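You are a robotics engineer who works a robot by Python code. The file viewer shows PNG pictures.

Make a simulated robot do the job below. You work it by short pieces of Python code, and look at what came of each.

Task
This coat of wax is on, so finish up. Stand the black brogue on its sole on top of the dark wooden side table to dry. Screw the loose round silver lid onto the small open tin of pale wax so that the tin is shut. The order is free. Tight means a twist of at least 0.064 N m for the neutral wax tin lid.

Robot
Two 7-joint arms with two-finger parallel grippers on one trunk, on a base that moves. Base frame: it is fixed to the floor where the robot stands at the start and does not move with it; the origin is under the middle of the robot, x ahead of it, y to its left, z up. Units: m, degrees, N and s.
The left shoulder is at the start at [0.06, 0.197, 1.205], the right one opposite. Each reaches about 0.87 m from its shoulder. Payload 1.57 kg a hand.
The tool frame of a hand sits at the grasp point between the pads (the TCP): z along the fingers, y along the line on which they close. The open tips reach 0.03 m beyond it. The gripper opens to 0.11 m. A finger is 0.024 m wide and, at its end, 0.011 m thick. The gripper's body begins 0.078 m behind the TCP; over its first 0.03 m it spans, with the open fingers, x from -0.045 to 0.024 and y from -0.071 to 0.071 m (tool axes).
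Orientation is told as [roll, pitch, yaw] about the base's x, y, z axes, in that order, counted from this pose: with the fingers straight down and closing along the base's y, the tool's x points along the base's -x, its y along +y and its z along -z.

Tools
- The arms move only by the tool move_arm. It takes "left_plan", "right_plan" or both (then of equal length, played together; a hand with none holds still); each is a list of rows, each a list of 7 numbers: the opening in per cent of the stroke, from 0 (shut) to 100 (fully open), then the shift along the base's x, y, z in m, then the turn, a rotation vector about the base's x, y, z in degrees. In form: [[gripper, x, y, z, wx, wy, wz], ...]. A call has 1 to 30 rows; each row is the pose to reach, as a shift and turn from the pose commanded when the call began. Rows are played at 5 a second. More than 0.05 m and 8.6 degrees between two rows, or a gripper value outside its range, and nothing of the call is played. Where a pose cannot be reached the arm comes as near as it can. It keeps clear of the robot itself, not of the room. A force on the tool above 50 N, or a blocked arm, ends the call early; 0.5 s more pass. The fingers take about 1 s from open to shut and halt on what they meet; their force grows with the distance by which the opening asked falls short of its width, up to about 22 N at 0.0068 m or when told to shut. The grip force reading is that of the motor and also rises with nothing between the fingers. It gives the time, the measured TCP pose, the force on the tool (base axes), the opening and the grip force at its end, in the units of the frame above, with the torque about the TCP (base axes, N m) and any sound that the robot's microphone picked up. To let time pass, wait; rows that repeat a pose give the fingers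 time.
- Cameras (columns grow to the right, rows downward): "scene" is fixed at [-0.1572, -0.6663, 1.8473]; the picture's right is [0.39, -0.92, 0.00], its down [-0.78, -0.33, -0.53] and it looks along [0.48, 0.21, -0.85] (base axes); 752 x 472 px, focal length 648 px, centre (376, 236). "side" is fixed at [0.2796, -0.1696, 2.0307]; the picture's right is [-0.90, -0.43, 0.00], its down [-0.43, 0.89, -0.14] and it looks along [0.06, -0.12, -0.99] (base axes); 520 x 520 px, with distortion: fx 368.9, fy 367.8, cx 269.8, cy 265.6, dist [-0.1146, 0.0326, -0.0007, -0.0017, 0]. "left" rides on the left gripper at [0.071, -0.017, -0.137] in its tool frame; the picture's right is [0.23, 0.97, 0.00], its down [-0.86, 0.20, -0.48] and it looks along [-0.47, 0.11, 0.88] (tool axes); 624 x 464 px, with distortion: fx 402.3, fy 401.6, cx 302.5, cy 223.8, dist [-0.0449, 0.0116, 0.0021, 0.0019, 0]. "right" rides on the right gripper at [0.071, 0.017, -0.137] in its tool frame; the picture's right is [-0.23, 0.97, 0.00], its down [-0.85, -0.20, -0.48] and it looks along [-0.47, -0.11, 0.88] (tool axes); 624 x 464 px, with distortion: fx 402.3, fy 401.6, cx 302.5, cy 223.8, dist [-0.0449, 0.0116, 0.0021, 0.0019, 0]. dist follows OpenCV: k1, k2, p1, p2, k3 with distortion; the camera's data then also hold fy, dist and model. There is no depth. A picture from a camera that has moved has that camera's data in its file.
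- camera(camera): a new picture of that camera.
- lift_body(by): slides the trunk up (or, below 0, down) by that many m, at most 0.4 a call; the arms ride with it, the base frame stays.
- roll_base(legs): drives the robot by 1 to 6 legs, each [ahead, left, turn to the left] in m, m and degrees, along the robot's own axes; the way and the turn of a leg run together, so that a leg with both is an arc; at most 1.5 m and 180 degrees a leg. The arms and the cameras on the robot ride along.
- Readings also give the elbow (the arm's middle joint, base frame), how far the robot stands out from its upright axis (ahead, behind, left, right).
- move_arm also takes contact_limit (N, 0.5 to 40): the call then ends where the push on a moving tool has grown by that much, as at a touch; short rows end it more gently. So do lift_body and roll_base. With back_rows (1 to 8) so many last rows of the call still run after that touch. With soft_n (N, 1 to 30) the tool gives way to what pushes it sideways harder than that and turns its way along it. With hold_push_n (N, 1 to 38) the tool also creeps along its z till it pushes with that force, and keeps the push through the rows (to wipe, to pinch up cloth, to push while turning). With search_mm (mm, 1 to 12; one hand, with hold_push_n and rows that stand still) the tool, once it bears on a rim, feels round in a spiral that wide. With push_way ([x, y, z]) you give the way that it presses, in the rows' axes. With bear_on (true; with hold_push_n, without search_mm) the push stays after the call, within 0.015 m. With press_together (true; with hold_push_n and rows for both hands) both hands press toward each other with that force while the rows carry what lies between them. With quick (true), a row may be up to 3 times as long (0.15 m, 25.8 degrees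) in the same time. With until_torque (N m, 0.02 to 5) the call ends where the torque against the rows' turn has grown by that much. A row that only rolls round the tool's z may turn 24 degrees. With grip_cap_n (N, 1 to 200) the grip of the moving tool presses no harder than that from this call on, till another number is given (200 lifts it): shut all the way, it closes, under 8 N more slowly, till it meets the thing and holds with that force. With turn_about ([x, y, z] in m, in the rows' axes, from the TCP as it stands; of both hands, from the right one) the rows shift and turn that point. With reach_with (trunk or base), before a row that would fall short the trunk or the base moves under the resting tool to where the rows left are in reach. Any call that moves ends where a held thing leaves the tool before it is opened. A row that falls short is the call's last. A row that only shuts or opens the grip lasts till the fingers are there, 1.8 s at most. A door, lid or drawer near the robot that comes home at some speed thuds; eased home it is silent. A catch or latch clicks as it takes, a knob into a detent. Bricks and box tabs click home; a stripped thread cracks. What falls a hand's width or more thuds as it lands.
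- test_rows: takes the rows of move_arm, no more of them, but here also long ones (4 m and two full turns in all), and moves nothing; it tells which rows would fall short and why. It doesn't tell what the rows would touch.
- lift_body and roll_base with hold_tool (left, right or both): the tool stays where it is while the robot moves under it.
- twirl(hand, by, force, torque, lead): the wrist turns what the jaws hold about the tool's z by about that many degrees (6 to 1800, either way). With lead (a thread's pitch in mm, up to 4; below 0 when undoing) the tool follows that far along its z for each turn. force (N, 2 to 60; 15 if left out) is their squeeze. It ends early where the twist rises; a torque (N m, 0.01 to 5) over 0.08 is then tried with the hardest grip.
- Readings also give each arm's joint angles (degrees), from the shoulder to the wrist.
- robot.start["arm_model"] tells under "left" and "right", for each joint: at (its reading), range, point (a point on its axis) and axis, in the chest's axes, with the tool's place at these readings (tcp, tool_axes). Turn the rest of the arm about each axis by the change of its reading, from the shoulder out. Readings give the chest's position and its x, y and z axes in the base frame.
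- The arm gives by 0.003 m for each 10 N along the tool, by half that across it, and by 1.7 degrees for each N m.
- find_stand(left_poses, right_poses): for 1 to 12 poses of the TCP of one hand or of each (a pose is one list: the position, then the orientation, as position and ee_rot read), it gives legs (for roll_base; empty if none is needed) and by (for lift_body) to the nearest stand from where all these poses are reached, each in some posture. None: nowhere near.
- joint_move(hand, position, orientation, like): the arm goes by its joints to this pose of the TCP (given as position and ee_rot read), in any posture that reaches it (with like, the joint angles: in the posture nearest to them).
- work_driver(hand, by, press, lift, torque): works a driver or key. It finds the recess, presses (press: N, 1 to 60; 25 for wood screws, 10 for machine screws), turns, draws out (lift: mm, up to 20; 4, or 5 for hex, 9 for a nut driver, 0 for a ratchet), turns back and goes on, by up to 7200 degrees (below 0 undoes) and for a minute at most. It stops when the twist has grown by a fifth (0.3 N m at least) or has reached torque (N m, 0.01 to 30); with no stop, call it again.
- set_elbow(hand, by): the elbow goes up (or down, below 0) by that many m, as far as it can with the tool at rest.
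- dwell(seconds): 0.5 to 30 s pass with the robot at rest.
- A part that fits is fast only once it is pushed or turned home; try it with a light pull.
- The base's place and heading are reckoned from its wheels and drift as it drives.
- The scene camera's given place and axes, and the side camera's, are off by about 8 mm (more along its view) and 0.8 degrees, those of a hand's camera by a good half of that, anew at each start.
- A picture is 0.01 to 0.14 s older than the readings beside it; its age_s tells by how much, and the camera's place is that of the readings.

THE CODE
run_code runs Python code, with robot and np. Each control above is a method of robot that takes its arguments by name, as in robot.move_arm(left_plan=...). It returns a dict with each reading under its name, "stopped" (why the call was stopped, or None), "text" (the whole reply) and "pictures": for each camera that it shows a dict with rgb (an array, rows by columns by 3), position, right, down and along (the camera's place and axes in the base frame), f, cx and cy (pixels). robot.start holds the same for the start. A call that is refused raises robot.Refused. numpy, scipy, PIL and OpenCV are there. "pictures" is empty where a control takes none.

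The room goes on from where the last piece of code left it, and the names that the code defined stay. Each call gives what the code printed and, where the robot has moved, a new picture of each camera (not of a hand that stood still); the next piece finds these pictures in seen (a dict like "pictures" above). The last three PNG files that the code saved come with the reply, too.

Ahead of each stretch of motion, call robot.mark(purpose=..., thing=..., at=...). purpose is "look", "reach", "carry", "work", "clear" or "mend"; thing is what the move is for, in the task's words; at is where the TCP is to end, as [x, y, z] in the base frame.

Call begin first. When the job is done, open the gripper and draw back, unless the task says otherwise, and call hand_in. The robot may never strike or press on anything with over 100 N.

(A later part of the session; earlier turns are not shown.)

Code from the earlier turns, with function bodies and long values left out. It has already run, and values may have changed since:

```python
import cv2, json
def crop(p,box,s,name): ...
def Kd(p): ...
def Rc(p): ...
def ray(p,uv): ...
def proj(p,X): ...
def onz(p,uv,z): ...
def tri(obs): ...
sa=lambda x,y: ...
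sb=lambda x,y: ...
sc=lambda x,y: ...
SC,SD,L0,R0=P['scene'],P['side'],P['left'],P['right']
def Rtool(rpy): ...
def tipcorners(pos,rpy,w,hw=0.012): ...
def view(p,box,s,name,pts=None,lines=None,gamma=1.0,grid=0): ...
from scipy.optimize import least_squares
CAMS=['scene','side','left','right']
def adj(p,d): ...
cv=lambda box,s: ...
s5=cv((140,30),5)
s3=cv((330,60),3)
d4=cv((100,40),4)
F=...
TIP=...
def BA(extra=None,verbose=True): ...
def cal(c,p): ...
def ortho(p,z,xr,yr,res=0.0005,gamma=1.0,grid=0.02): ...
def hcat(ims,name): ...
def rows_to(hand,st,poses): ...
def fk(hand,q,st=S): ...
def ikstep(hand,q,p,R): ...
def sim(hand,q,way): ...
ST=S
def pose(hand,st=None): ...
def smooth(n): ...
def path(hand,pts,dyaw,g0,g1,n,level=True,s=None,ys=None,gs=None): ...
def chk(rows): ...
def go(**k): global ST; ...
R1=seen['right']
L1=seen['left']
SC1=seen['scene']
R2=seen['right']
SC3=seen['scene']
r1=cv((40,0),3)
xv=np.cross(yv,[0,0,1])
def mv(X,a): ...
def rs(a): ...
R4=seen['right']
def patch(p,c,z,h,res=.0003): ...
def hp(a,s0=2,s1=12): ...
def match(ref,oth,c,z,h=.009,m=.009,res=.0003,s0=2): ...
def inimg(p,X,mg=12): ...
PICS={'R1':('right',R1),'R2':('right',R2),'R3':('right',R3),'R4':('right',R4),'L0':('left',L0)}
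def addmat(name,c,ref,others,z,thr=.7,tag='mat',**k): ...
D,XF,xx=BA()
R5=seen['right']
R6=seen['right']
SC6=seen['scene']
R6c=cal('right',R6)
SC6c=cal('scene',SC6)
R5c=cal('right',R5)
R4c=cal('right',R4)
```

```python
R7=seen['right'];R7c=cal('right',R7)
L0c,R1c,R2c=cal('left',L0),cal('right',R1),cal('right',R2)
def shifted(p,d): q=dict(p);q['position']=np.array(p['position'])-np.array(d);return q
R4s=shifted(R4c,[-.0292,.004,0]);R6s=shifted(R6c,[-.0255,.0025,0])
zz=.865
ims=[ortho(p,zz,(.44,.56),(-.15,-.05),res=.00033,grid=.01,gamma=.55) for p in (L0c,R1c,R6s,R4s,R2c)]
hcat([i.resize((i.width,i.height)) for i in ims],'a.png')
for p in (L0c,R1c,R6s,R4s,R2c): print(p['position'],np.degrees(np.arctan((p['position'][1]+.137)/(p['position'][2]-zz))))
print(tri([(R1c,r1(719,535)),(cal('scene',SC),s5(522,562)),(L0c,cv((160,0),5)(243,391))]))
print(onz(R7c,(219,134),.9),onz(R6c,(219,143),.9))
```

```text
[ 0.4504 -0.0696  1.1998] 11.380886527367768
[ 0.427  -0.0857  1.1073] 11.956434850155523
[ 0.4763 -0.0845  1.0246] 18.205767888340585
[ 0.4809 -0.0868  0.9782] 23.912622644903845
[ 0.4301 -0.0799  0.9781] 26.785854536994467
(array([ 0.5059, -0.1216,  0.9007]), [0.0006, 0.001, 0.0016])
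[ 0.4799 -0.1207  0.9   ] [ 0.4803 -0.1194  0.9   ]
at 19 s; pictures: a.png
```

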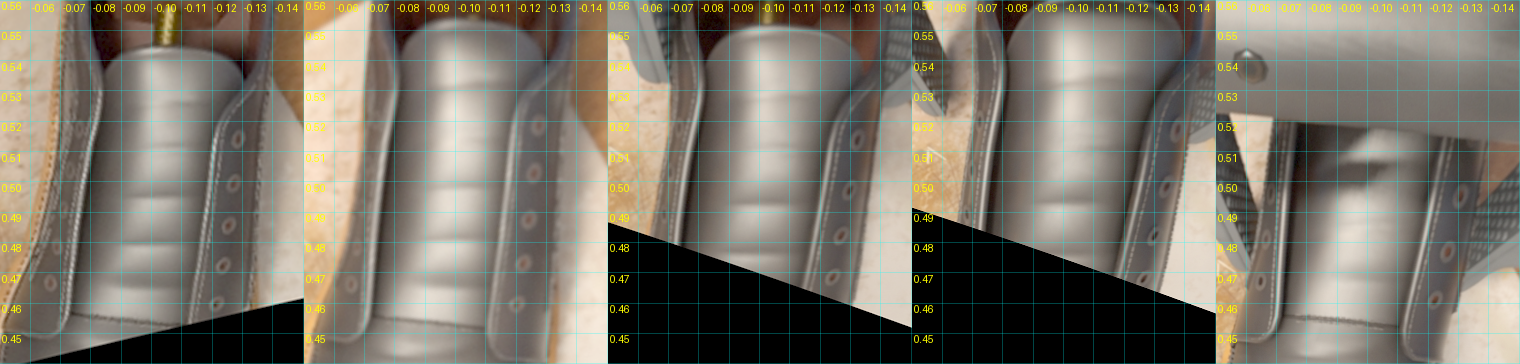

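```python
robot.mark(purpose='mend',thing='black brogue',at=[.486,-.099,.895])
rr=[[0,0,0,-.004,0,0,0],[0,0,0,-.008,0,0,0],[0,0,0,-.008,0,0,0],[80,0,0,-.008,0,0,0]]
e=xv*-.03+np.array([0,0,.002])
rr+=[[80,*map(float,e*s_+np.array([0,0,-.008])),0,0,0] for s_ in smooth(4)]
rr+=[[0]+rr[-1][1:]]*2
go(right_plan=rr)
R8=robot.camera(camera='right')['pictures']['right']
robot.mark(purpose='carry',thing='black brogue',at=[.38,-.69,.942])
go(right_plan=[[0,0,0,float(.025*s),0,0,0] for s in smooth(5)]+[[0,0,0,.025,0,0,0]]*2)
```

```text
time: 22.0
left_position: [0.4095, 0.1515, 1.0031]
left_ee_rot: [0.1, -0.4, 70.2]
left_contact_force: [-0.6, -0.1, 1.0]
left_mean force: [0.17, 0.26, -0.27]
left_wrist_torque: [0.02, 0.02, -0.02]
left_width: 0.0863
left_grasp_force: 0.0
left_joint angles: [49.2, 44.9, 70.4, 124.5, 123.7, -53.5, -54.3]
left_elbow: [0.2333, 0.3483, 1.4183]
right_position: [0.487, -0.0995, 0.8948]
right_ee_rot: [0.0, -0.1, -6.2]
right_contact_force: [-1.1, -1.9, 0.0]
right_mean force: [0.05, -0.57, 0.15]
right_wrist_torque: [-0.09, -0.02, -0.04]
right_width: 0.0658
right_grasp_force: 22.2
right_joint angles: [-14.5, 46.9, -2.0, 103.5, 2.9, 29.4, 16.9]
right_elbow: [0.3049, -0.1354, 1.3928]
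right joints allow a turn about the tool's z of: [80.0, -240.0]
trunk travel left (down, up): [-0.7, 0.29]
robot x, y, heading: [0.0024, 0.0016, 0.0]
stands out: [0.536, 0.31, 0.424, 0.29]
chest position: [0.0018, 0.0006, 1.2038]
chest axes: [[1.0, 0.0, -0.0026], [0.0, 1.0, -0.0006], [0.0026, 0.0006, 1.0]]
time: 23.5
left_position: [0.41, 0.1514, 1.003]
left_ee_rot: [0.1, -0.4, 70.2]
left_contact_force: [0.0, 0.4, 0.1]
left_mean force: [0.19, -0.25, -0.14]
left_wrist_torque: [-0.02, -0.01, -0.01]
left_width: 0.0863
left_grasp_force: 0.0
left_joint angles: [49.3, 44.9, 70.4, 124.5, 123.7, -53.5, -54.2]
left_elbow: [0.2339, 0.3465, 1.4178]
right_position: [0.4858, -0.0992, 0.9194]
right_ee_rot: [-0.1, -0.2, -6.2]
right_contact_force: [0.2, -0.1, -9.5]
right_mean force: [-0.43, 0.45, -8.84]
right_wrist_torque: [-0.01, -0.14, -0.02]
right_width: 0.0658
right_grasp_force: 21.6
right_joint angles: [-14.9, 43.1, -2.3, 104.5, 2.7, 32.1, 17.2]
right_elbow: [0.2905, -0.1383, 1.4072]
right joints allow a turn about the tool's z of: [80.0, -240.0]
trunk travel left (down, up): [-0.7, 0.29]
robot x, y, heading: [0.0024, 0.0016, 0.0]
stands out: [0.536, 0.31, 0.424, 0.291]
chest position: [0.0047, 0.0012, 1.2038]
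chest axes: [[1.0, 0.0, -0.0034], [0.0, 1.0, -0.0005], [0.0034, 0.0005, 1.0]]
at 24 s; pictures: scene, right, side
```

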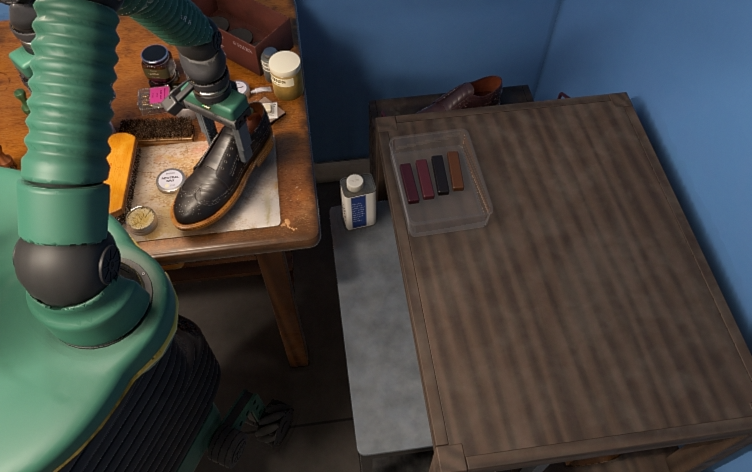

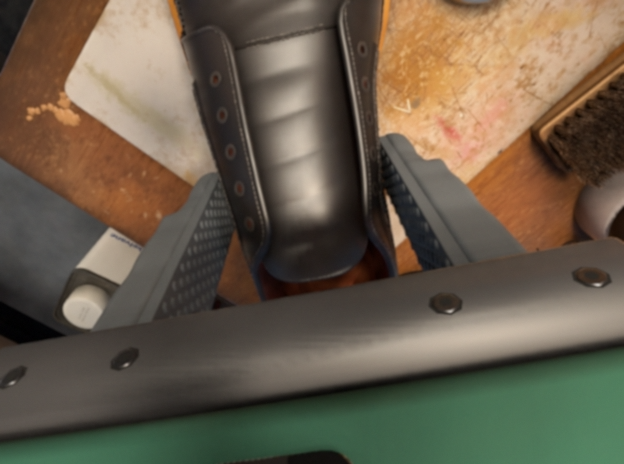

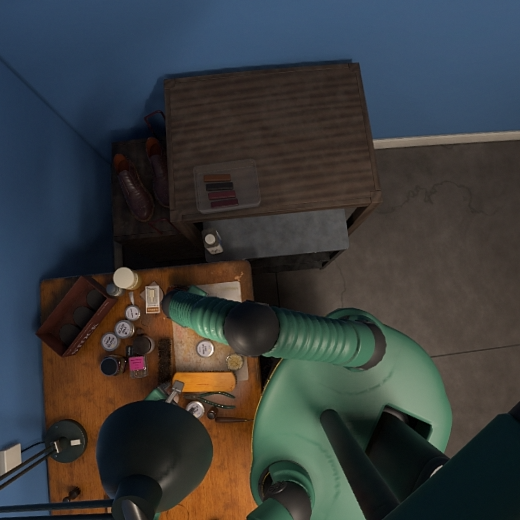

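```python
R9=seen['right'];SC9=seen['scene']
hcat([view(R8,(150,0,450,310),2,None,gamma=.7),view(R9,(150,0,450,310),2,None,gamma=.7)],'a.png')
hcat([view(SC6,(160,80,300,245),5,None,gamma=.7),view(SC9,(160,80,300,245),5,None,gamma=.7)],'b.png')
def track(a,b,uv,h=9,m=25):
    g=lambda p:cv2.cvtColor(p['rgb'],cv2.COLOR_RGB2GRAY).astype(np.float32)
    u,v=map(int,uv);A=g(a)[v-h:v+h+1,u-h:u+h+1];v0=max(v-h-m,0);B=g(b)[v0:v+h+m+1,u-h-m:u+h+m+1]
    r=cv2.matchTemplate(B,A,cv2.TM_CCOEFF_NORMED);_,mx,_,(j,i)=cv2.minMaxLoc(r);return (j-m,i+v0-(v-h)),round(mx,2)
for uv in [(216,79),(230,152),(249,224),(290,35),(362,47),(300,279)]: print(uv,track(R9,R8,uv,m=14))
```

```text
(216, 79) ((0, 0), 0.98)
(230, 152) ((0, 0), 0.97)
(249, 224) ((0, 0), 0.99)
(290, 35) ((0, 0), 1.0)
(362, 47) ((0, 0), 0.96)
(300, 279) ((0, 0), 0.99)
at 24 s; pictures: a.png, b.png
```

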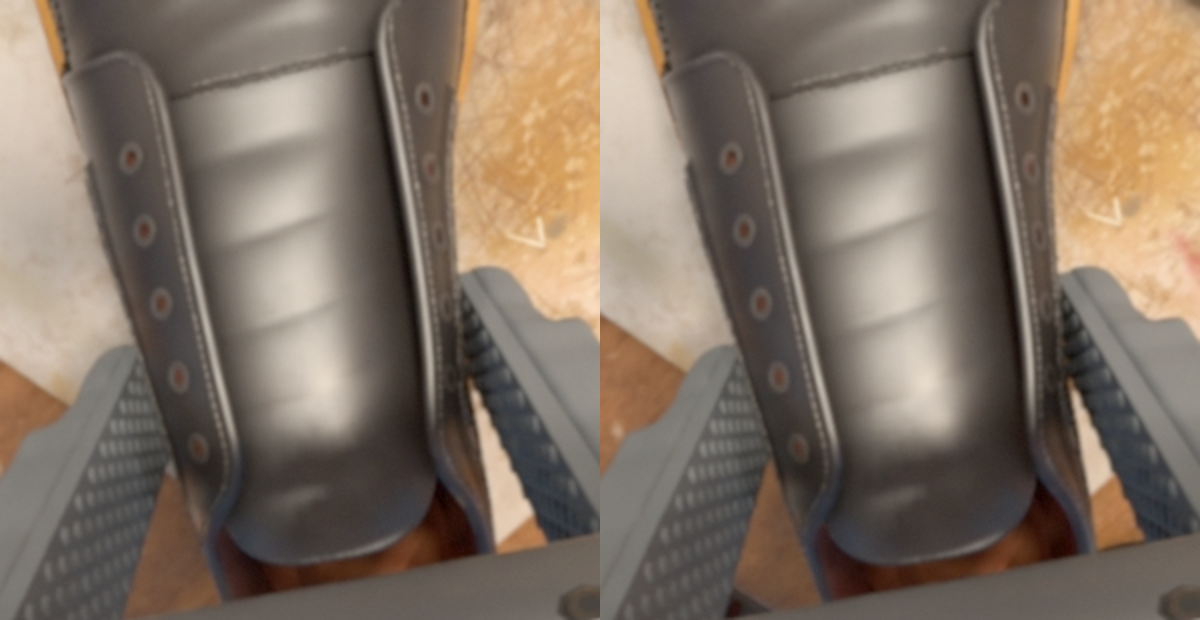

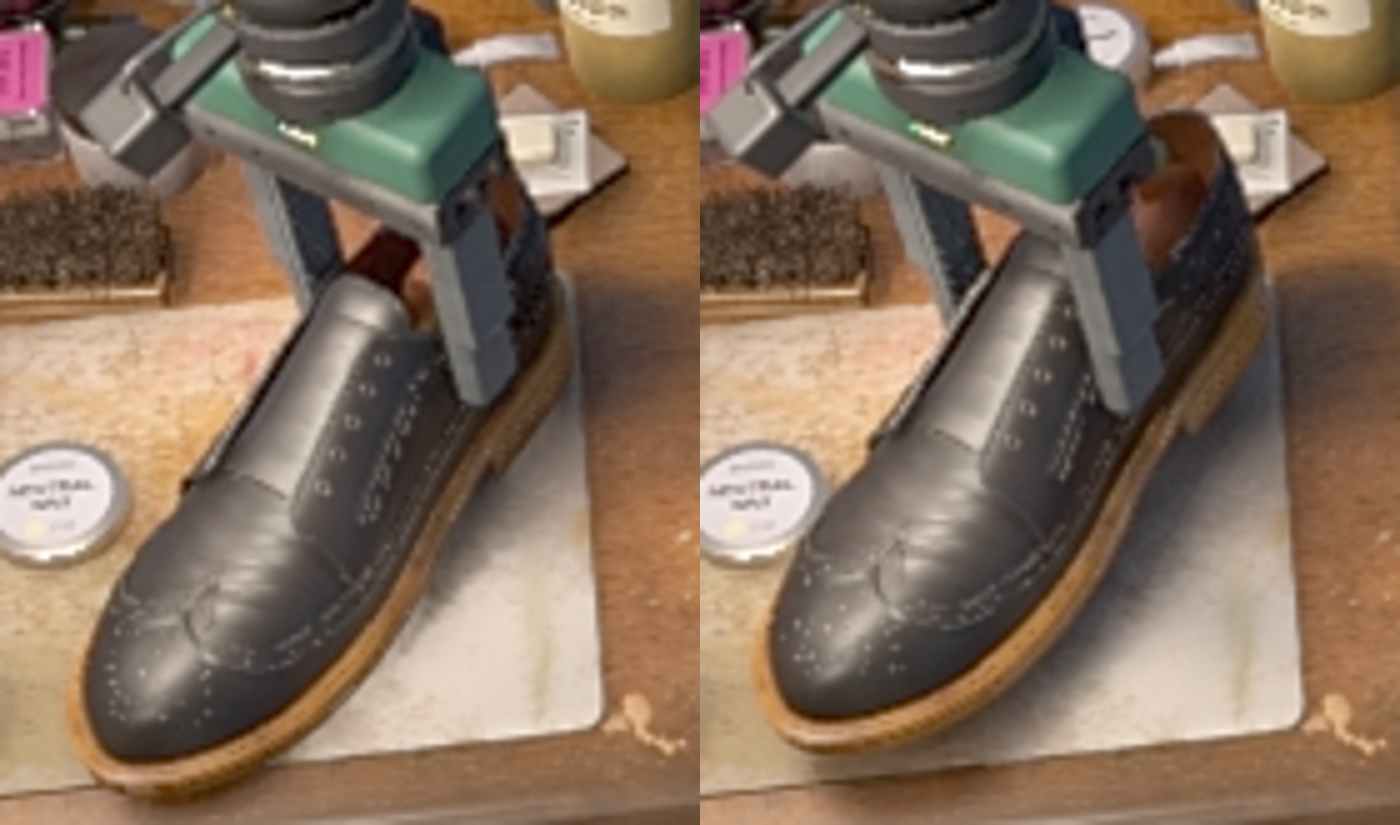

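```python
SCc,SDc=cal('scene',SC),cal('side',SD)
print('box rim',tri([(SCc,s3(487,455)),(SDc,d4(617,480))]),tri([(SCc,s3(238,497)),(SDc,d4(640,655))]))
rr=path('right',[(.478,-.13,.975),(.455,-.26,1.02),(.41,-.55,1.025),(.388,-.68,1.0),(.385,-.70,.958)],0,0,0,26,level=False)
print(chk(rr)); t=robot.test_rows(right_plan=rr); print(t['text'])
if 'every row' in t['text']:
    robot.mark(purpose='carry',thing='black brogue',at=[.385,-.70,.94])
    go(right_plan=rr)
```

```text
box rim (array([ 0.5362, -0.6026,  0.8952]), [0.0014, 0.0014]) (array([ 0.4561, -0.4767,  0.8896]), [0.0003, 0.0003])
(26, np.float64(0.0404), np.float64(0.0))
every row is in reach
time: 29.8
left_position: [0.41, 0.1491, 1.003]
left_ee_rot: [0.1, -0.5, 70.2]
left_contact_force: [-0.2, 0.0, 0.0]
left_wrist_torque: [-0.01, 0.01, 0.0]
left_width: 0.0863
left_grasp_force: 0.1
left_joint angles: [49.5, 45.0, 70.4, 124.5, 123.7, -53.5, -54.5]
left_elbow: [0.2327, 0.3501, 1.415]
right_position: [0.3864, -0.6995, 0.959]
right_ee_rot: [0.1, -0.2, -6.2]
right_contact_force: [1.0, -0.2, -9.8]
right_wrist_torque: [-0.04, -0.13, -0.01]
right_width: 0.0658
right_grasp_force: 22.3
right_joint angles: [54.3, 65.6, -7.0, 49.0, 7.2, 65.5, -53.8]
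right_elbow: [0.2301, -0.4443, 1.3039]
right joints allow a turn about the tool's z of: [240.0, -130.0]
trunk travel left (down, up): [-0.7, 0.29]
robot x, y, heading: [0.0024, 0.0016, 0.0]
stands out: [0.47, 0.311, 0.42, 0.758]
chest position: [0.0039, -0.0037, 1.2036]
chest axes: [[1.0, 0.0, -0.0027], [0.0, 1.0, 0.003], [0.0027, -0.003, 1.0]]
at 30 s; pictures: scene, right, side
```

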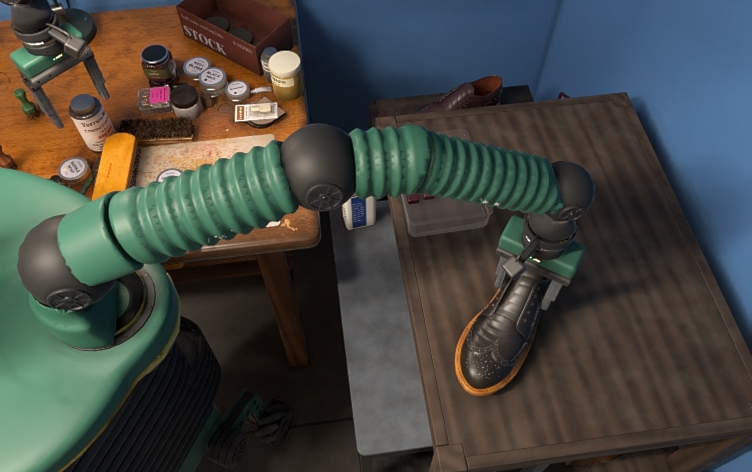

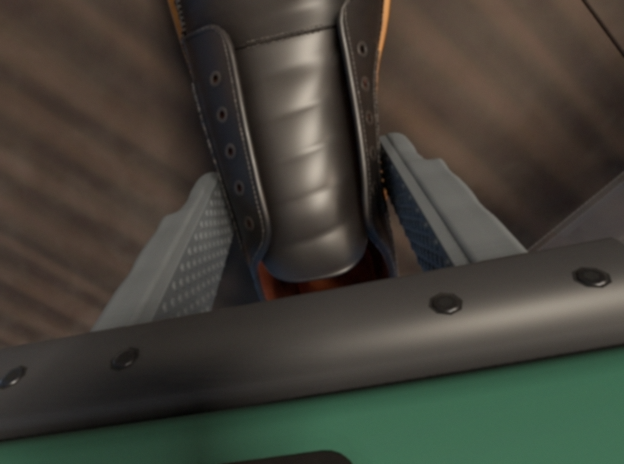

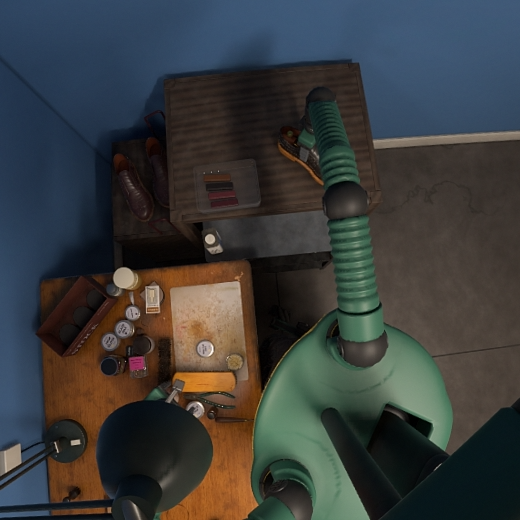

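```python
robot.mark(purpose='carry',thing='black brogue',at=[.385,-.70,.94])
go(right_plan=[[0,0,0,-.003*(i+1),0,0,0] for i in range(11)],contact_limit=7)
```

```text
time: 32.2
left_position: [0.41, 0.149, 1.0029]
left_ee_rot: [0.1, -0.5, 70.2]
left_contact_force: [-0.1, 0.2, -0.1]
left_wrist_torque: [-0.03, -0.01, -0.02]
left_width: 0.0863
left_grasp_force: 0.1
left_joint angles: [49.4, 45.0, 70.4, 124.4, 123.7, -53.5, -54.4]
left_elbow: [0.2313, 0.348, 1.4188]
right_position: [0.3874, -0.6998, 0.94]
right_ee_rot: [0.1, -0.1, -6.3]
right_contact_force: [0.3, 0.9, -8.0]
right_wrist_torque: [-0.04, 0.0, -0.05]
right_width: 0.0658
right_grasp_force: 21.7
right_joint angles: [54.4, 68.0, -6.8, 47.8, 7.2, 64.3, -53.7]
right_elbow: [0.2324, -0.4482, 1.2864]
right joints allow a turn about the tool's z of: [240.0, -130.0]
trunk travel left (down, up): [-0.7, 0.29]
robot x, y, heading: [0.0024, 0.0016, 0.0]
stands out: [0.47, 0.31, 0.42, 0.758]
chest position: [0.0038, -0.0032, 1.2035]
chest axes: [[1.0, 0.0, -0.0027], [0.0, 1.0, 0.0026], [0.0027, -0.0026, 1.0]]
stopped in row 9 (right hand): the force on the tool changed by as much as was asked; the commanded pose now lies on the row's line, as far along as the tool got
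at 32 s; pictures: scene, right, side
```

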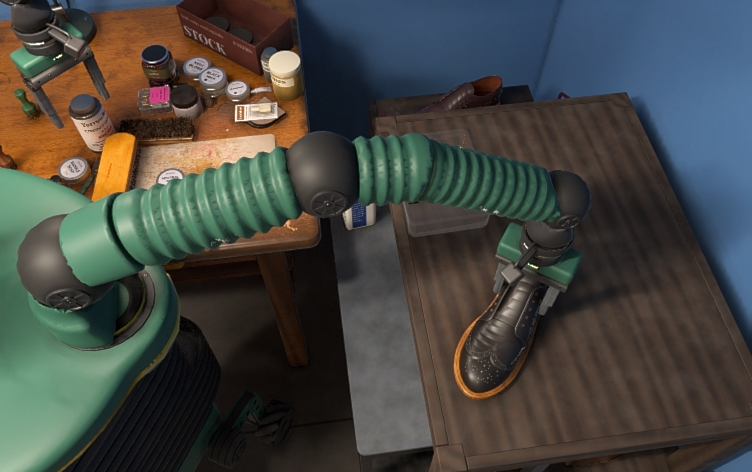

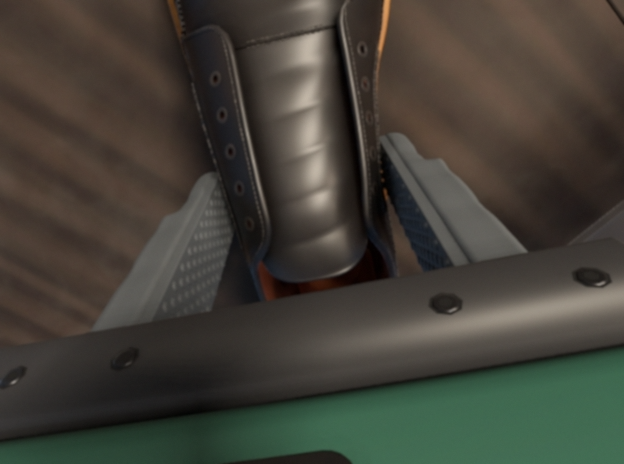

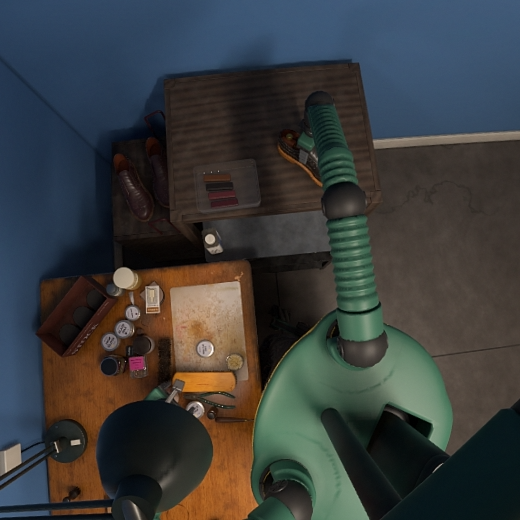

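```python
robot.mark(purpose='carry',thing='black brogue',at=[.387,-.70,.938])
go(right_plan=[[0,0,0,-.0025,0,0,0]]*2)
if ST['right_contact_force'][2]>-5:
    robot.mark(purpose='clear',thing='black brogue',at=[.375,-.685,1.03])
    go(right_plan=[[95,0,0,0,0,0,0]]+[[95,float(-.012*s*s),float(.008*s*s),float(.09*s),0,0,0] for s in smooth(6)])
```

```text
time: 32.7
left_position: [0.4099, 0.1495, 1.003]
left_ee_rot: [0.1, -0.5, 70.2]
left_contact_force: [1.0, 0.3, -0.6]
left_wrist_torque: [-0.03, -0.03, 0.0]
left_width: 0.0863
left_grasp_force: 0.0
left_joint angles: [49.4, 45.0, 70.3, 124.5, 123.7, -53.5, -54.4]
left_elbow: [0.2346, 0.3468, 1.4144]
right_position: [0.3872, -0.6994, 0.94]
right_ee_rot: [-0.2, 0.0, -6.4]
right_contact_force: [0.4, 0.0, -3.0]
right_wrist_torque: [-0.21, 0.0, -0.02]
right_width: 0.0658
right_grasp_force: 22.3
right_joint angles: [54.3, 67.9, -6.9, 48.2, 7.2, 63.9, -53.7]
right_elbow: [0.2301, -0.4468, 1.2875]
right joints allow a turn about the tool's z of: [240.0, -130.0]
trunk travel left (down, up): [-0.7, 0.29]
robot x, y, heading: [0.0024, 0.0016, 0.0]
stands out: [0.47, 0.311, 0.421, 0.758]
chest position: [0.0037, -0.0023, 1.204]
chest axes: [[1.0, 0.0, -0.0026], [0.0, 1.0, 0.0023], [0.0026, -0.0023, 1.0]]
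time: 36.5
left_position: [0.4096, 0.1496, 1.0031]
left_ee_rot: [0.1, -0.5, 70.1]
left_contact_force: [-0.3, -1.0, -0.4]
left_wrist_torque: [-0.04, 0.02, 0.0]
left_width: 0.0863
left_grasp_force: 0.0
left_joint angles: [49.2, 45.0, 70.3, 124.4, 123.7, -53.5, -54.4]
left_elbow: [0.2339, 0.3485, 1.4182]
right_position: [0.3741, -0.6913, 1.0253]
right_ee_rot: [0.3, 0.0, -6.4]
right_contact_force: [-0.1, 0.7, -0.6]
right_wrist_torque: [0.01, 0.0, 0.01]
right_width: 0.1045
right_grasp_force: 0.2
right_joint angles: [54.6, 57.5, -7.1, 52.3, 6.5, 70.5, -54.2]
right_elbow: [0.2206, -0.4293, 1.341]
right joints allow a turn about the tool's z of: [240.0, -130.0]
trunk travel left (down, up): [-0.7, 0.29]
robot x, y, heading: [0.0024, 0.0016, 0.0]
stands out: [0.47, 0.31, 0.421, 0.762]
chest position: [0.0026, -0.0027, 1.2042]
chest axes: [[1.0, 0.0, -0.002], [0.0, 1.0, 0.0016], [0.002, -0.0016, 1.0]]
at 36 s; pictures: scene, right, side
```

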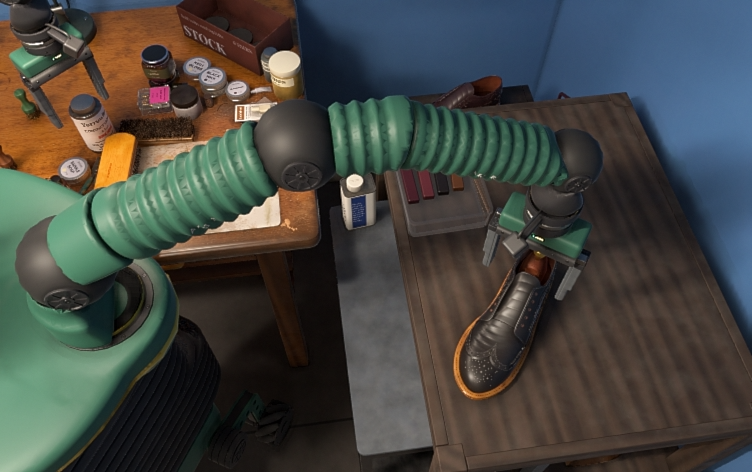

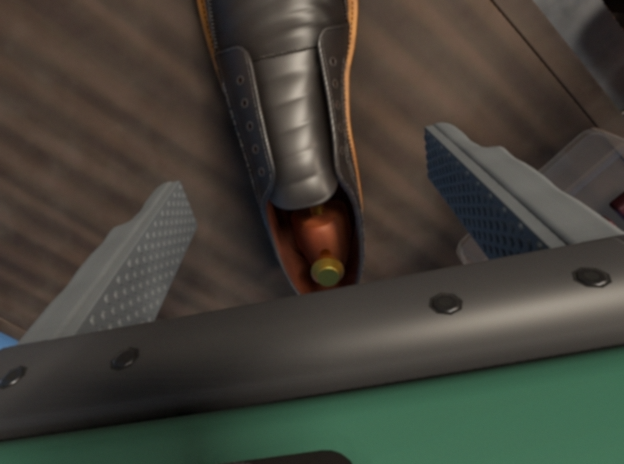

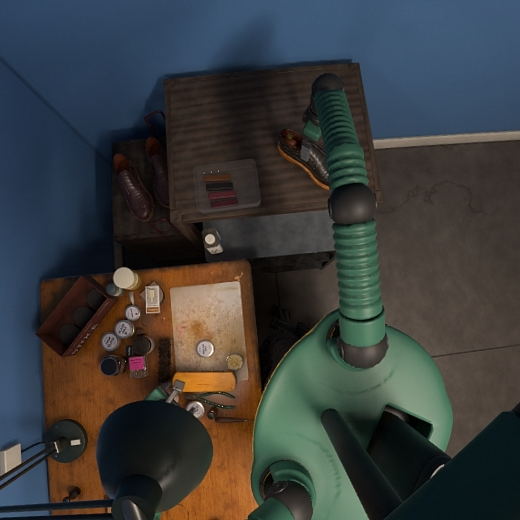

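```python
n=14
lr=path('left',[(.418,.05,.955),(.4228,.017,.905)],64.9,78,78,n)
rr=path('right',[(.36,-.60,1.09),(.335,-.41,1.15)],0,95,95,n)
print(chk(lr),chk(rr)); t=robot.test_rows(left_plan=lr,right_plan=rr); print(t['text'])
if 'every row' in t['text']:
    robot.mark(purpose='reach',thing='round silver lid',at=[.423,.017,.836])
    go(left_plan=lr,right_plan=rr)
```

```text
(14, np.float64(0.0181), np.float64(7.06)) (14, np.float64(0.0338), np.float64(0.03))
every row is in reach
time: 40.3
left_position: [0.422, 0.0193, 0.9048]
left_ee_rot: [0.1, 0.3, 134.9]
left_contact_force: [-0.5, -0.6, 0.1]
left_wrist_torque: [-0.03, 0.02, 0.0]
left_width: 0.0863
left_grasp_force: 0.1
left_joint angles: [9.2, 52.6, 43.6, 112.3, 121.9, -40.0, 26.6]
left_elbow: [0.3236, 0.2169, 1.3715]
right_position: [0.3348, -0.4118, 1.15]
right_ee_rot: [-0.1, -0.1, -6.4]
right_contact_force: [0.5, 0.1, -0.2]
right_wrist_torque: [-0.01, 0.03, -0.03]
right_width: 0.1045
right_grasp_force: 0.1
right_joint angles: [33.6, 3.8, -4.4, 114.7, 0.3, 61.1, -31.8]
right_elbow: [0.1029, -0.2295, 1.5147]
left joints allow a turn about the tool's z of: [210.0, -170.0]
right joints allow a turn about the tool's z of: [200.0, -140.0]
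trunk travel left (down, up): [-0.7, 0.29]
robot x, y, heading: [0.0024, 0.0016, 0.0]
stands out: [0.507, 0.31, 0.29, 0.48]
chest position: [0.0014, -0.0014, 1.2045]
chest axes: [[1.0, 0.0, -0.0019], [0.0, 1.0, 0.001], [0.0019, -0.001, 1.0]]
at 40 s; pictures: scene, right, left, side
```

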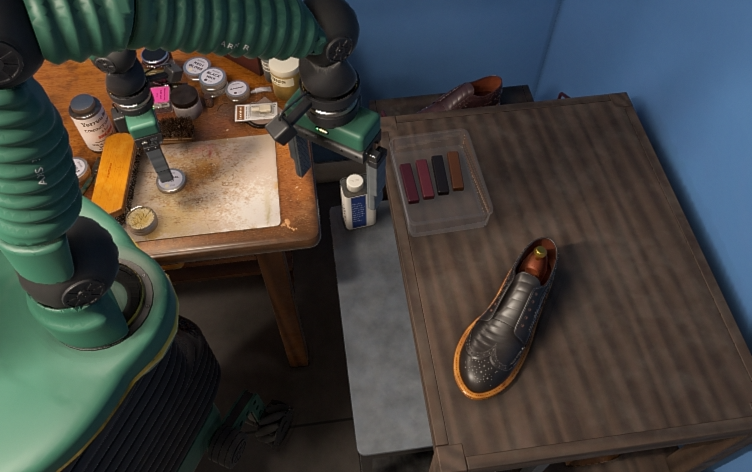

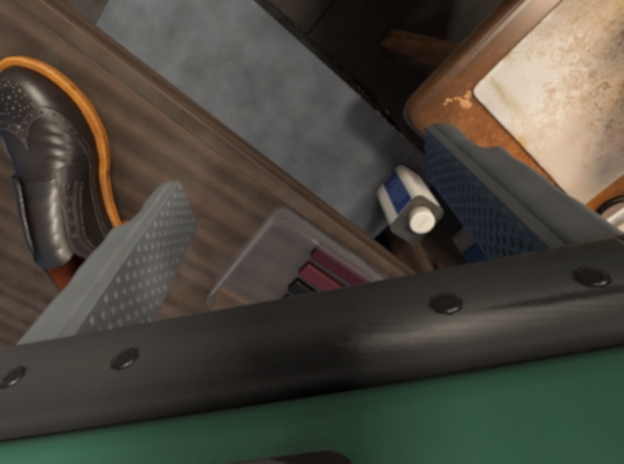

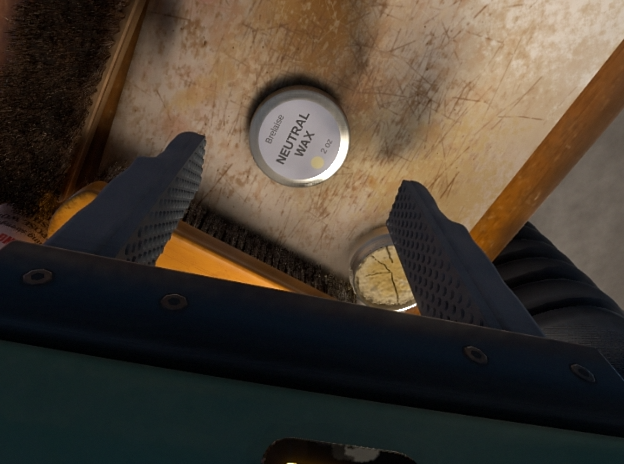

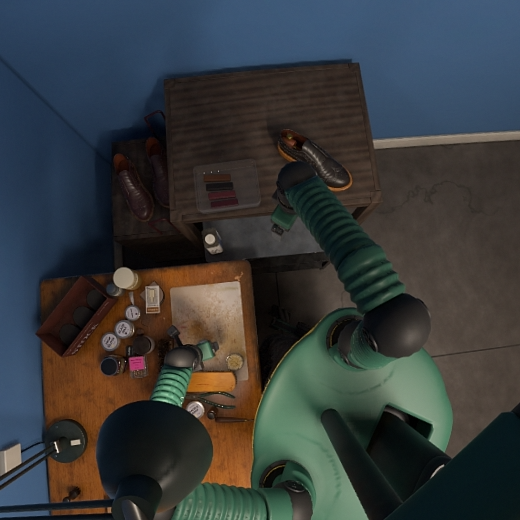

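```python
L2=seen['left'];SC10=seen['scene'];ST_L2=ST
PICS.update({'L1':('left',L1),'L2':('left',L2),'R9':('right',R9),'R5':('right',R5)})
D_old=dict(D)
for i,c in enumerate([(.47,.0),(.48,.03),(.46,-.025),(.465,.06),(.475,-.02),(.445,.075),(.49,.01),(.44,-.025)]):
    addmat('n%d'%i,c,'L2',['L0','R1','R2','R9'],.803,tag='bench',thr=.65)
L2c=cal('left',L2)
view(L2c,(230,60,450,320),5,'a.png',gamma=.7)
hcat([ortho(L2c,.803,(.27,.53),(-.1,.14),res=.0004,gamma=.7),ortho(cal('left',L0),.803,(.27,.53),(-.1,.14),res=.0004,gamma=.7)],'b.png')
hcat([ortho(cal('left',L1),.803,(.27,.58),(0.05,.33),res=.0005,gamma=.7),ortho(cal('side',SD),.803,(.27,.58),(0.05,.33),res=.0005,gamma=.7)],'c.png')
```

```text
n0  L0 0.95 [-1.7  0.6] R1 0.92 [-2.1  0.3] R2 0.72 [-2.  -0.5] R9 0.93 [-1.4  1.3]
n1  L0 0.97 [-1.6  0.7] R1 0.95 [-2.   0.3] R2 0.53 [-2.  -1.1] R9 0.95 [-1.4  1.3]
n2  L0 0.90 [-1.7  0.5] R1 0.85 [-2.   0.4] R2 0.49 [-2.  -0.3] R9 0.90 [-1.5  1.4]
n3  L0 0.84 [-1.5  0.5]
n4  L0 0.53 [-1.7  0.6] R1 0.52 [-2.1  0.5] R2 0.51 [-2.4  0. ] R9 0.52 [-1.5  1.5]
n5  L0 0.40 [-1.5 -5.1]
n6  L0 0.97 [-1.6  0.6] R1 0.95 [-2.1  0.3] R2 0.97 [-2.4 -0.3] R9 0.96 [-1.4  1.3]
n7
at 40 s; pictures: a.png, b.png, c.png
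```

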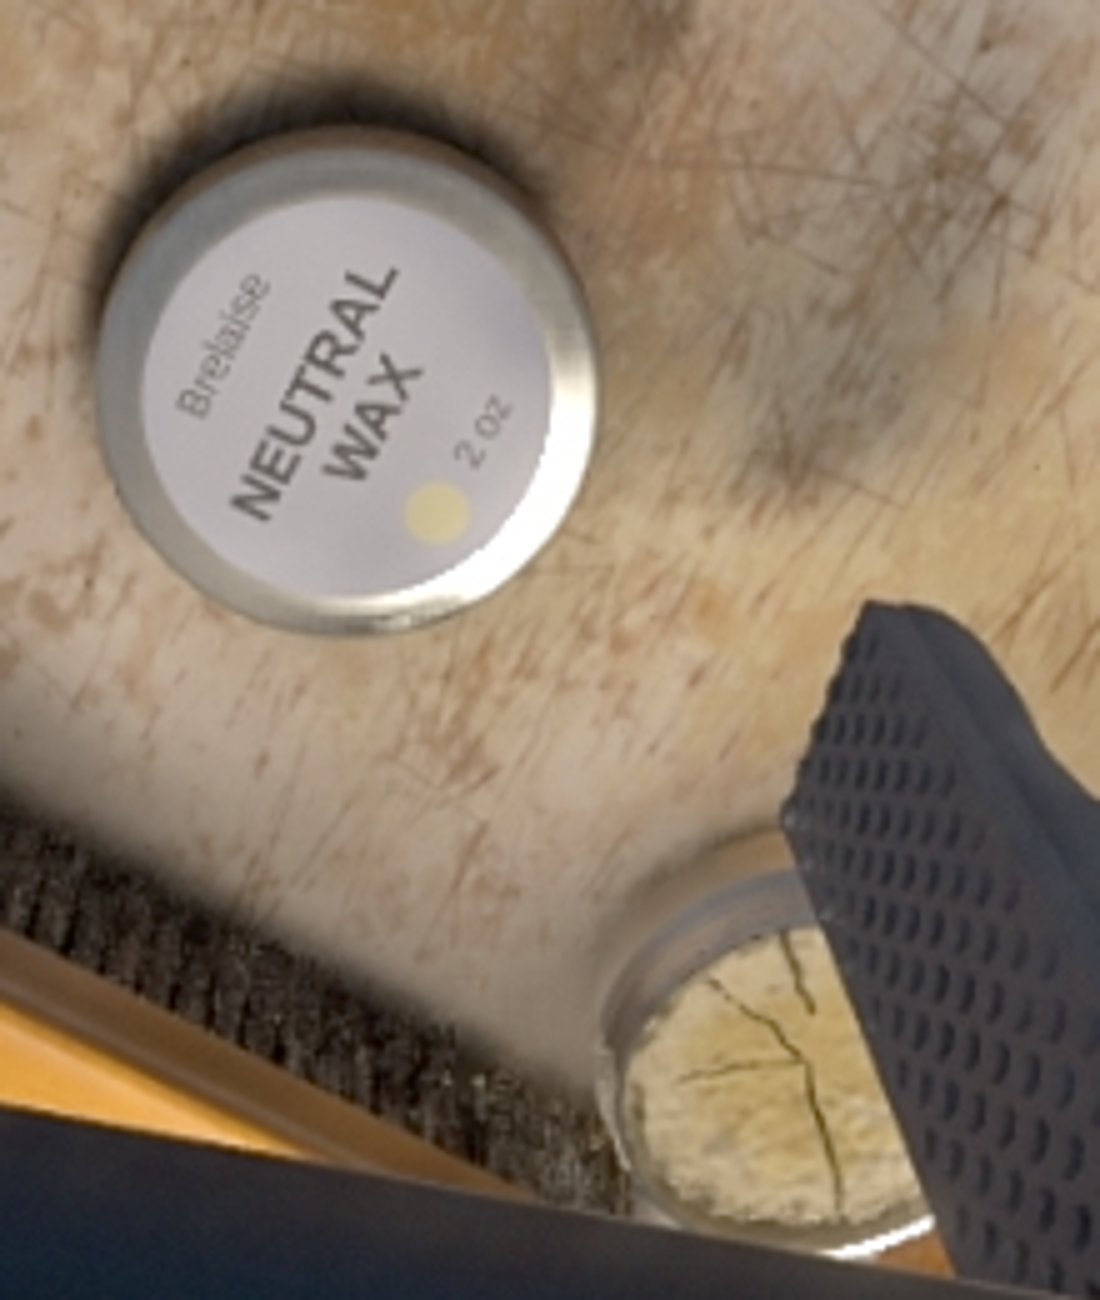

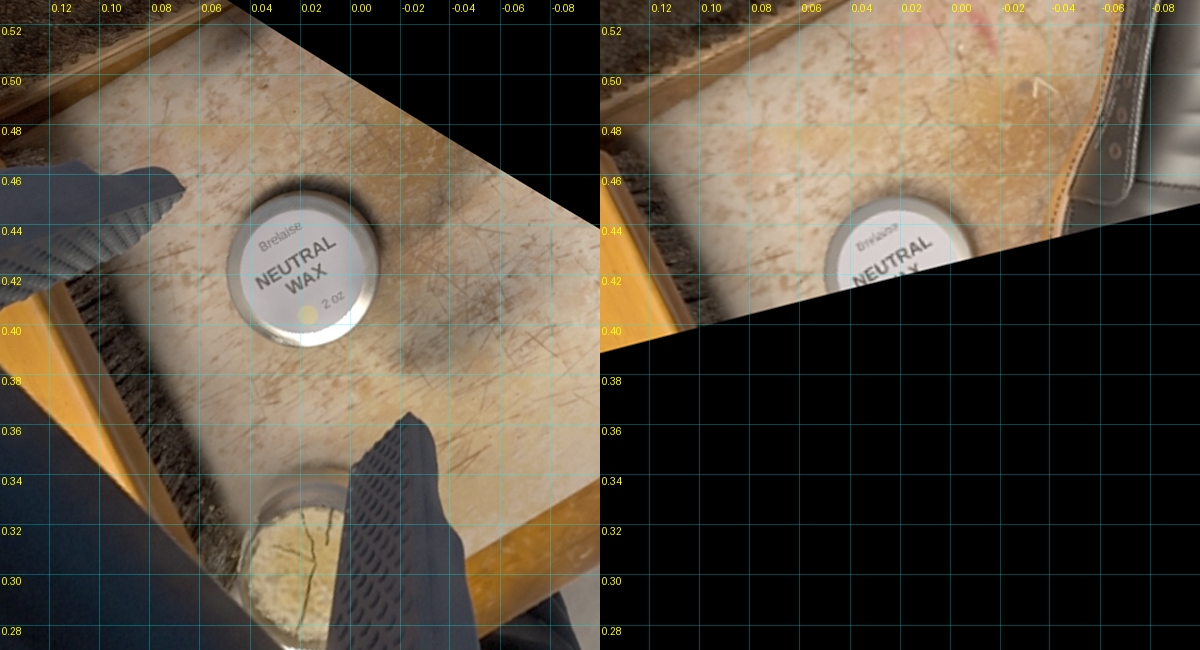

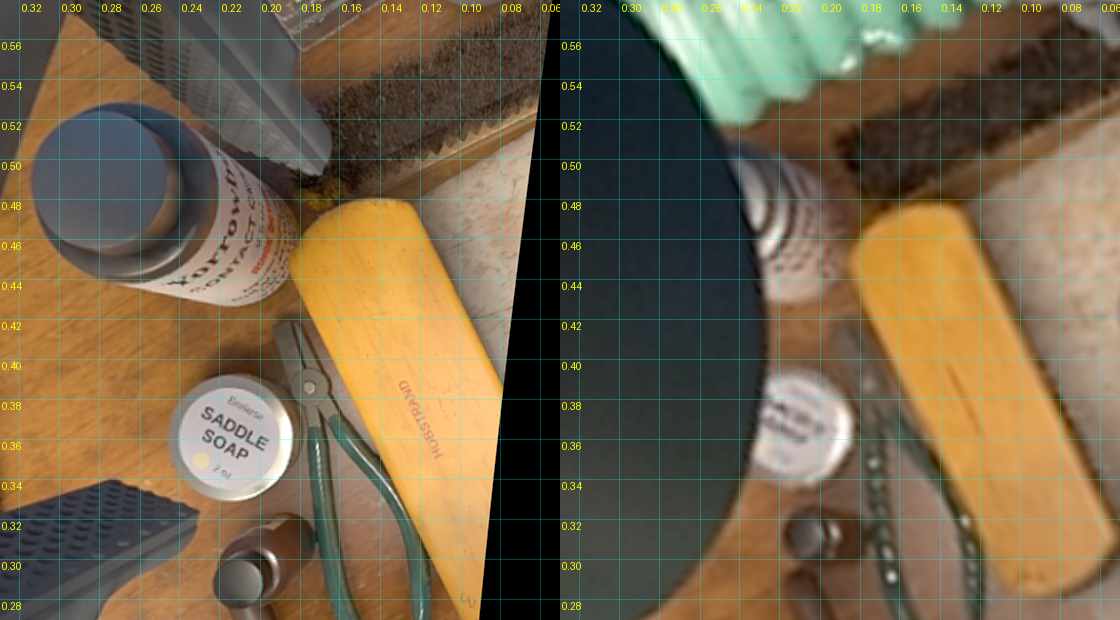

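```python
for i,c in enumerate([(.434,.025),(.43,.012)]):
    addmat('lab%d'%i,c,'L2',['L0'],.815,tag=None,h=.006,m=.005,s0=1.5,thr=.6)
for k_ in list(F):
    if k_[0]=='m' and k_[1].isdigit() and k_ in('m2','m3','m5'): F.pop(k_)
l5=cv((230,60),5)
F['lid'][0].append(('left',L2,l5(347,396)))
def BA2(verbose=True):
    names=list(F); pics=[]
    for n in names:
        for c,p,uv in F[n][0]:
            if c in('left','right') and not any(p is q for q in pics): pics.append(p)
    pid=lambda p:next((i for i,q in enumerate(pics) if q is p),None)
    X0=[tri([(cal(c,p),uv) for c,p,uv in F[n][0]])[0] for n in names]; npc=len(pics); o=30+6*npc
    x0=np.r_[np.concatenate([D[c] for c in CAMS]),xx[24:30],np.zeros(6*npc),np.ravel(X0)]
    def res(x,lab=False):
        Dd={c:x[6*i:6*i+6] for i,c in enumerate(CAMS)}; hw,dg,tz,th=x[24:28]; pl={'bench':x[28],'side':x[29]}; E=x[30:o].reshape(-1,6); X=x[o:].reshape(-1,3)
        r=[];L=[];cache={}
        for c in CAMS:
            sp,sr=(np.array([.006,.006,.012]),np.radians(.6)) if c in('scene','side') else (np.array([.003,.003,.005]),np.radians(.35))
            r+=list(Dd[c][:3]/sp)+list(Dd[c][3:]/sr)
        r+=[(hw-.012)/.002,dg/.002,(tz-.03)/.001,(th-.008)/.003]
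        r+=list((E/np.r_[[.0006]*3,[np.radians(.08)]*3]).ravel())
        for n,Xn in zip(names,X):
            for c,p,uv in F[n][0]:
                if id(p) not in cache:
                    i=pid(p); cache[id(p)]=adj(p,Dd[c]+(E[i] if i is not None else 0))
                e=proj(cache[id(p)],Xn)[0]-uv; r+=list(e/(.3 if n[-1].isdigit() and n[0] in 'mnl' else .9)); L.append((n,c,e.round(1)))
            if F[n][1]: r.append((Xn[2]-pl[F[n][1]])/(.0002 if n[0] in 'mn' else .001))
        for c,p,uv,(pos,R,w),(sx,sy,o_) in TIP:
            e=proj(adj(p,Dd[c]),pos+R@np.array([sx*hw,sy*(w/2+dg+o_*th),tz]))[0]-uv; r+=list(e/(1. if c in('scene','side') else 1.5)); L.append(('tip',c,e.round(1)))
        r.append((pl['side']-pl['bench']-.045)/.002)
        return L if lab else np.array(r)
    s=least_squares(res,x0,x_scale=.01,loss='soft_l1',f_scale=2,max_nfev=25)
    x=s.x; Dd={c:x[6*i:6*i+6] for i,c in enumerate(CAMS)}; sd=np.sqrt(np.diag(np.linalg.inv(s.jac.T@s.jac)))
    for c in CAMS: print(c,Dd[c][:3],np.degrees(Dd[c][3:]))
    print('tip',x[24:28],'planes',x[28:30],sd[28:30])
    for i,n in enumerate(names):
        if n in('lid','tin') or n[:3]=='lab': print(n,x[o+3*i:o+3+3*i],sd[o+3*i:o+3+3*i])
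    print([(a,b,e.tolist()) for a,b,e in res(x,True) if np.abs(e).max()>1.5])
    return Dd,dict(zip(names,x[o:].reshape(-1,3))),x
TIP+=[('left',L2,l5(865,603),(np.array(ST_L2['left_position']),Rtool(ST_L2['left_ee_rot']),.0863),(1,1,0)),('left',L2,l5(782,812),(np.array(ST_L2['left_position']),Rtool(ST_L2['left_ee_rot']),.0863),(-1,1,0))]
D,XF,xx=BA2()
L2c=cal('left',L2);SCc=cal('scene',SC);SDc=cal('side',SD)
def fitc(p,uvs,z):
    X=np.array([onz(p,uv,z)[:2] for uv in uvs]);A=np.c_[2*X,np.ones(len(X))];s=np.linalg.lstsq(A,(X**2).sum(1),rcond=None)[0]
    r=np.sqrt(s[2]+s[0]**2+s[1]**2);return s[:2],round(r,4),np.round(np.linalg.norm(X-s[:2],axis=1)-r,4)
lab=[l5(*a) for a in [(143,400),(200,255),(345,196),(490,255),(552,385),(490,540),(345,596),(205,545)]]
rim=[l5(*a) for a in [(98,395),(170,570),(350,637),(520,567),(600,390)]]
for z in (.812,.815,.818): print(z,fitc(L2c,lab,z)[:2],fitc(L2c,rim,z-.003)[:2])
```

```text
lab0  L0 0.96 [-2.   0.5]
lab1 
scene [ 0.0067 -0.0124  0.0043] [0.286  0.1067 0.4917]
side [0.0017 0.0017 0.0033] [-0.1902  0.1663  0.7609]
left [-0.0011  0.004   0.0052] [0.248  0.3207 0.181 ]
right [-0.0009  0.0015  0.0089] [-0.1357  0.3557 -0.1383]
tip [0.0108 0.0005 0.0299 0.0087] planes [0.7996 0.8446] [0.0018 0.0026]
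lid [0.4242 0.0189 0.81  ] [0.0009 0.0009 0.0032]
tin [0.3162 0.0142 0.8236] [0.0028 0.0038 0.0067]
lab0 [0.4327 0.0271 0.8097] [0.0006 0.0007 0.0025]
[('matc', 'right', [0.1, -2.0]), ('tip', 'left', [-1.5, -1.7]), ('tip', 'right', [1.6, 0.5]), ('tip', 'left', [-0.2, 3.9]), ('tip', 'left', [0.5, 4.1])]
0.812 (array([0.4238, 0.0187]), np.float64(0.0237)) (array([0.4229, 0.0191]), np.float64(0.0293))
0.815 (array([0.4245, 0.0182]), np.float64(0.0233)) (array([0.4237, 0.0187]), np.float64(0.0289))
0.818 (array([0.4252, 0.0178]), np.float64(0.023)) (array([0.4244, 0.0182]), np.float64(0.0285))
at 40 s; pictures: none, as the robot has not moved
```

```python
def circ(c,r,z,n=60): a=np.linspace(0,2*np.pi,n); return np.c_[c[0]+r*np.cos(a),c[1]+r*np.sin(a),np.full(n,z)]
zb=xx[28]
L1c=cal('left',L1)
# average the static scene frames around the tin
fr=[SC,SC1,SC3,SC6,SC9,SC10]
SCavg=dict(SCc);SCavg['rgb']=np.mean([f['rgb'] for f in [SC,SC1,SC6,SC10]],0).astype(np.uint8)
SCavg2=dict(SCc);SCavg2['rgb']=np.mean([f['rgb'] for f in [SC,SC1,SC6]],0).astype(np.uint8)
hcat([view(SCavg,(118,198,165,242),12,None,gamma=.7),view(SCavg2,(148,160,195,204),12,None,gamma=.7),view(SC10,(52,148,99,192),12,None,gamma=.7)],'a.png')
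hcat([view(L1c,(315,115,410,210),7,None,gamma=.7),view(L2c,(335,215,430,320),7,None,gamma=.8)],'b.png')
hcat([view(SCavg,(118,198,165,242),12,None,gamma=.7,lines=[circ((.316,.015),.028,zb),circ((.316,.015),.0265,zb+.024)]),view(L2c,(335,215,430,320),7,None,gamma=.8,lines=[circ((.316,.015),.028,zb),circ((.316,.015),.0265,zb+.024)])],'c.png')
```

```text
at 40 s; pictures: a.png, b.png, c.png
```

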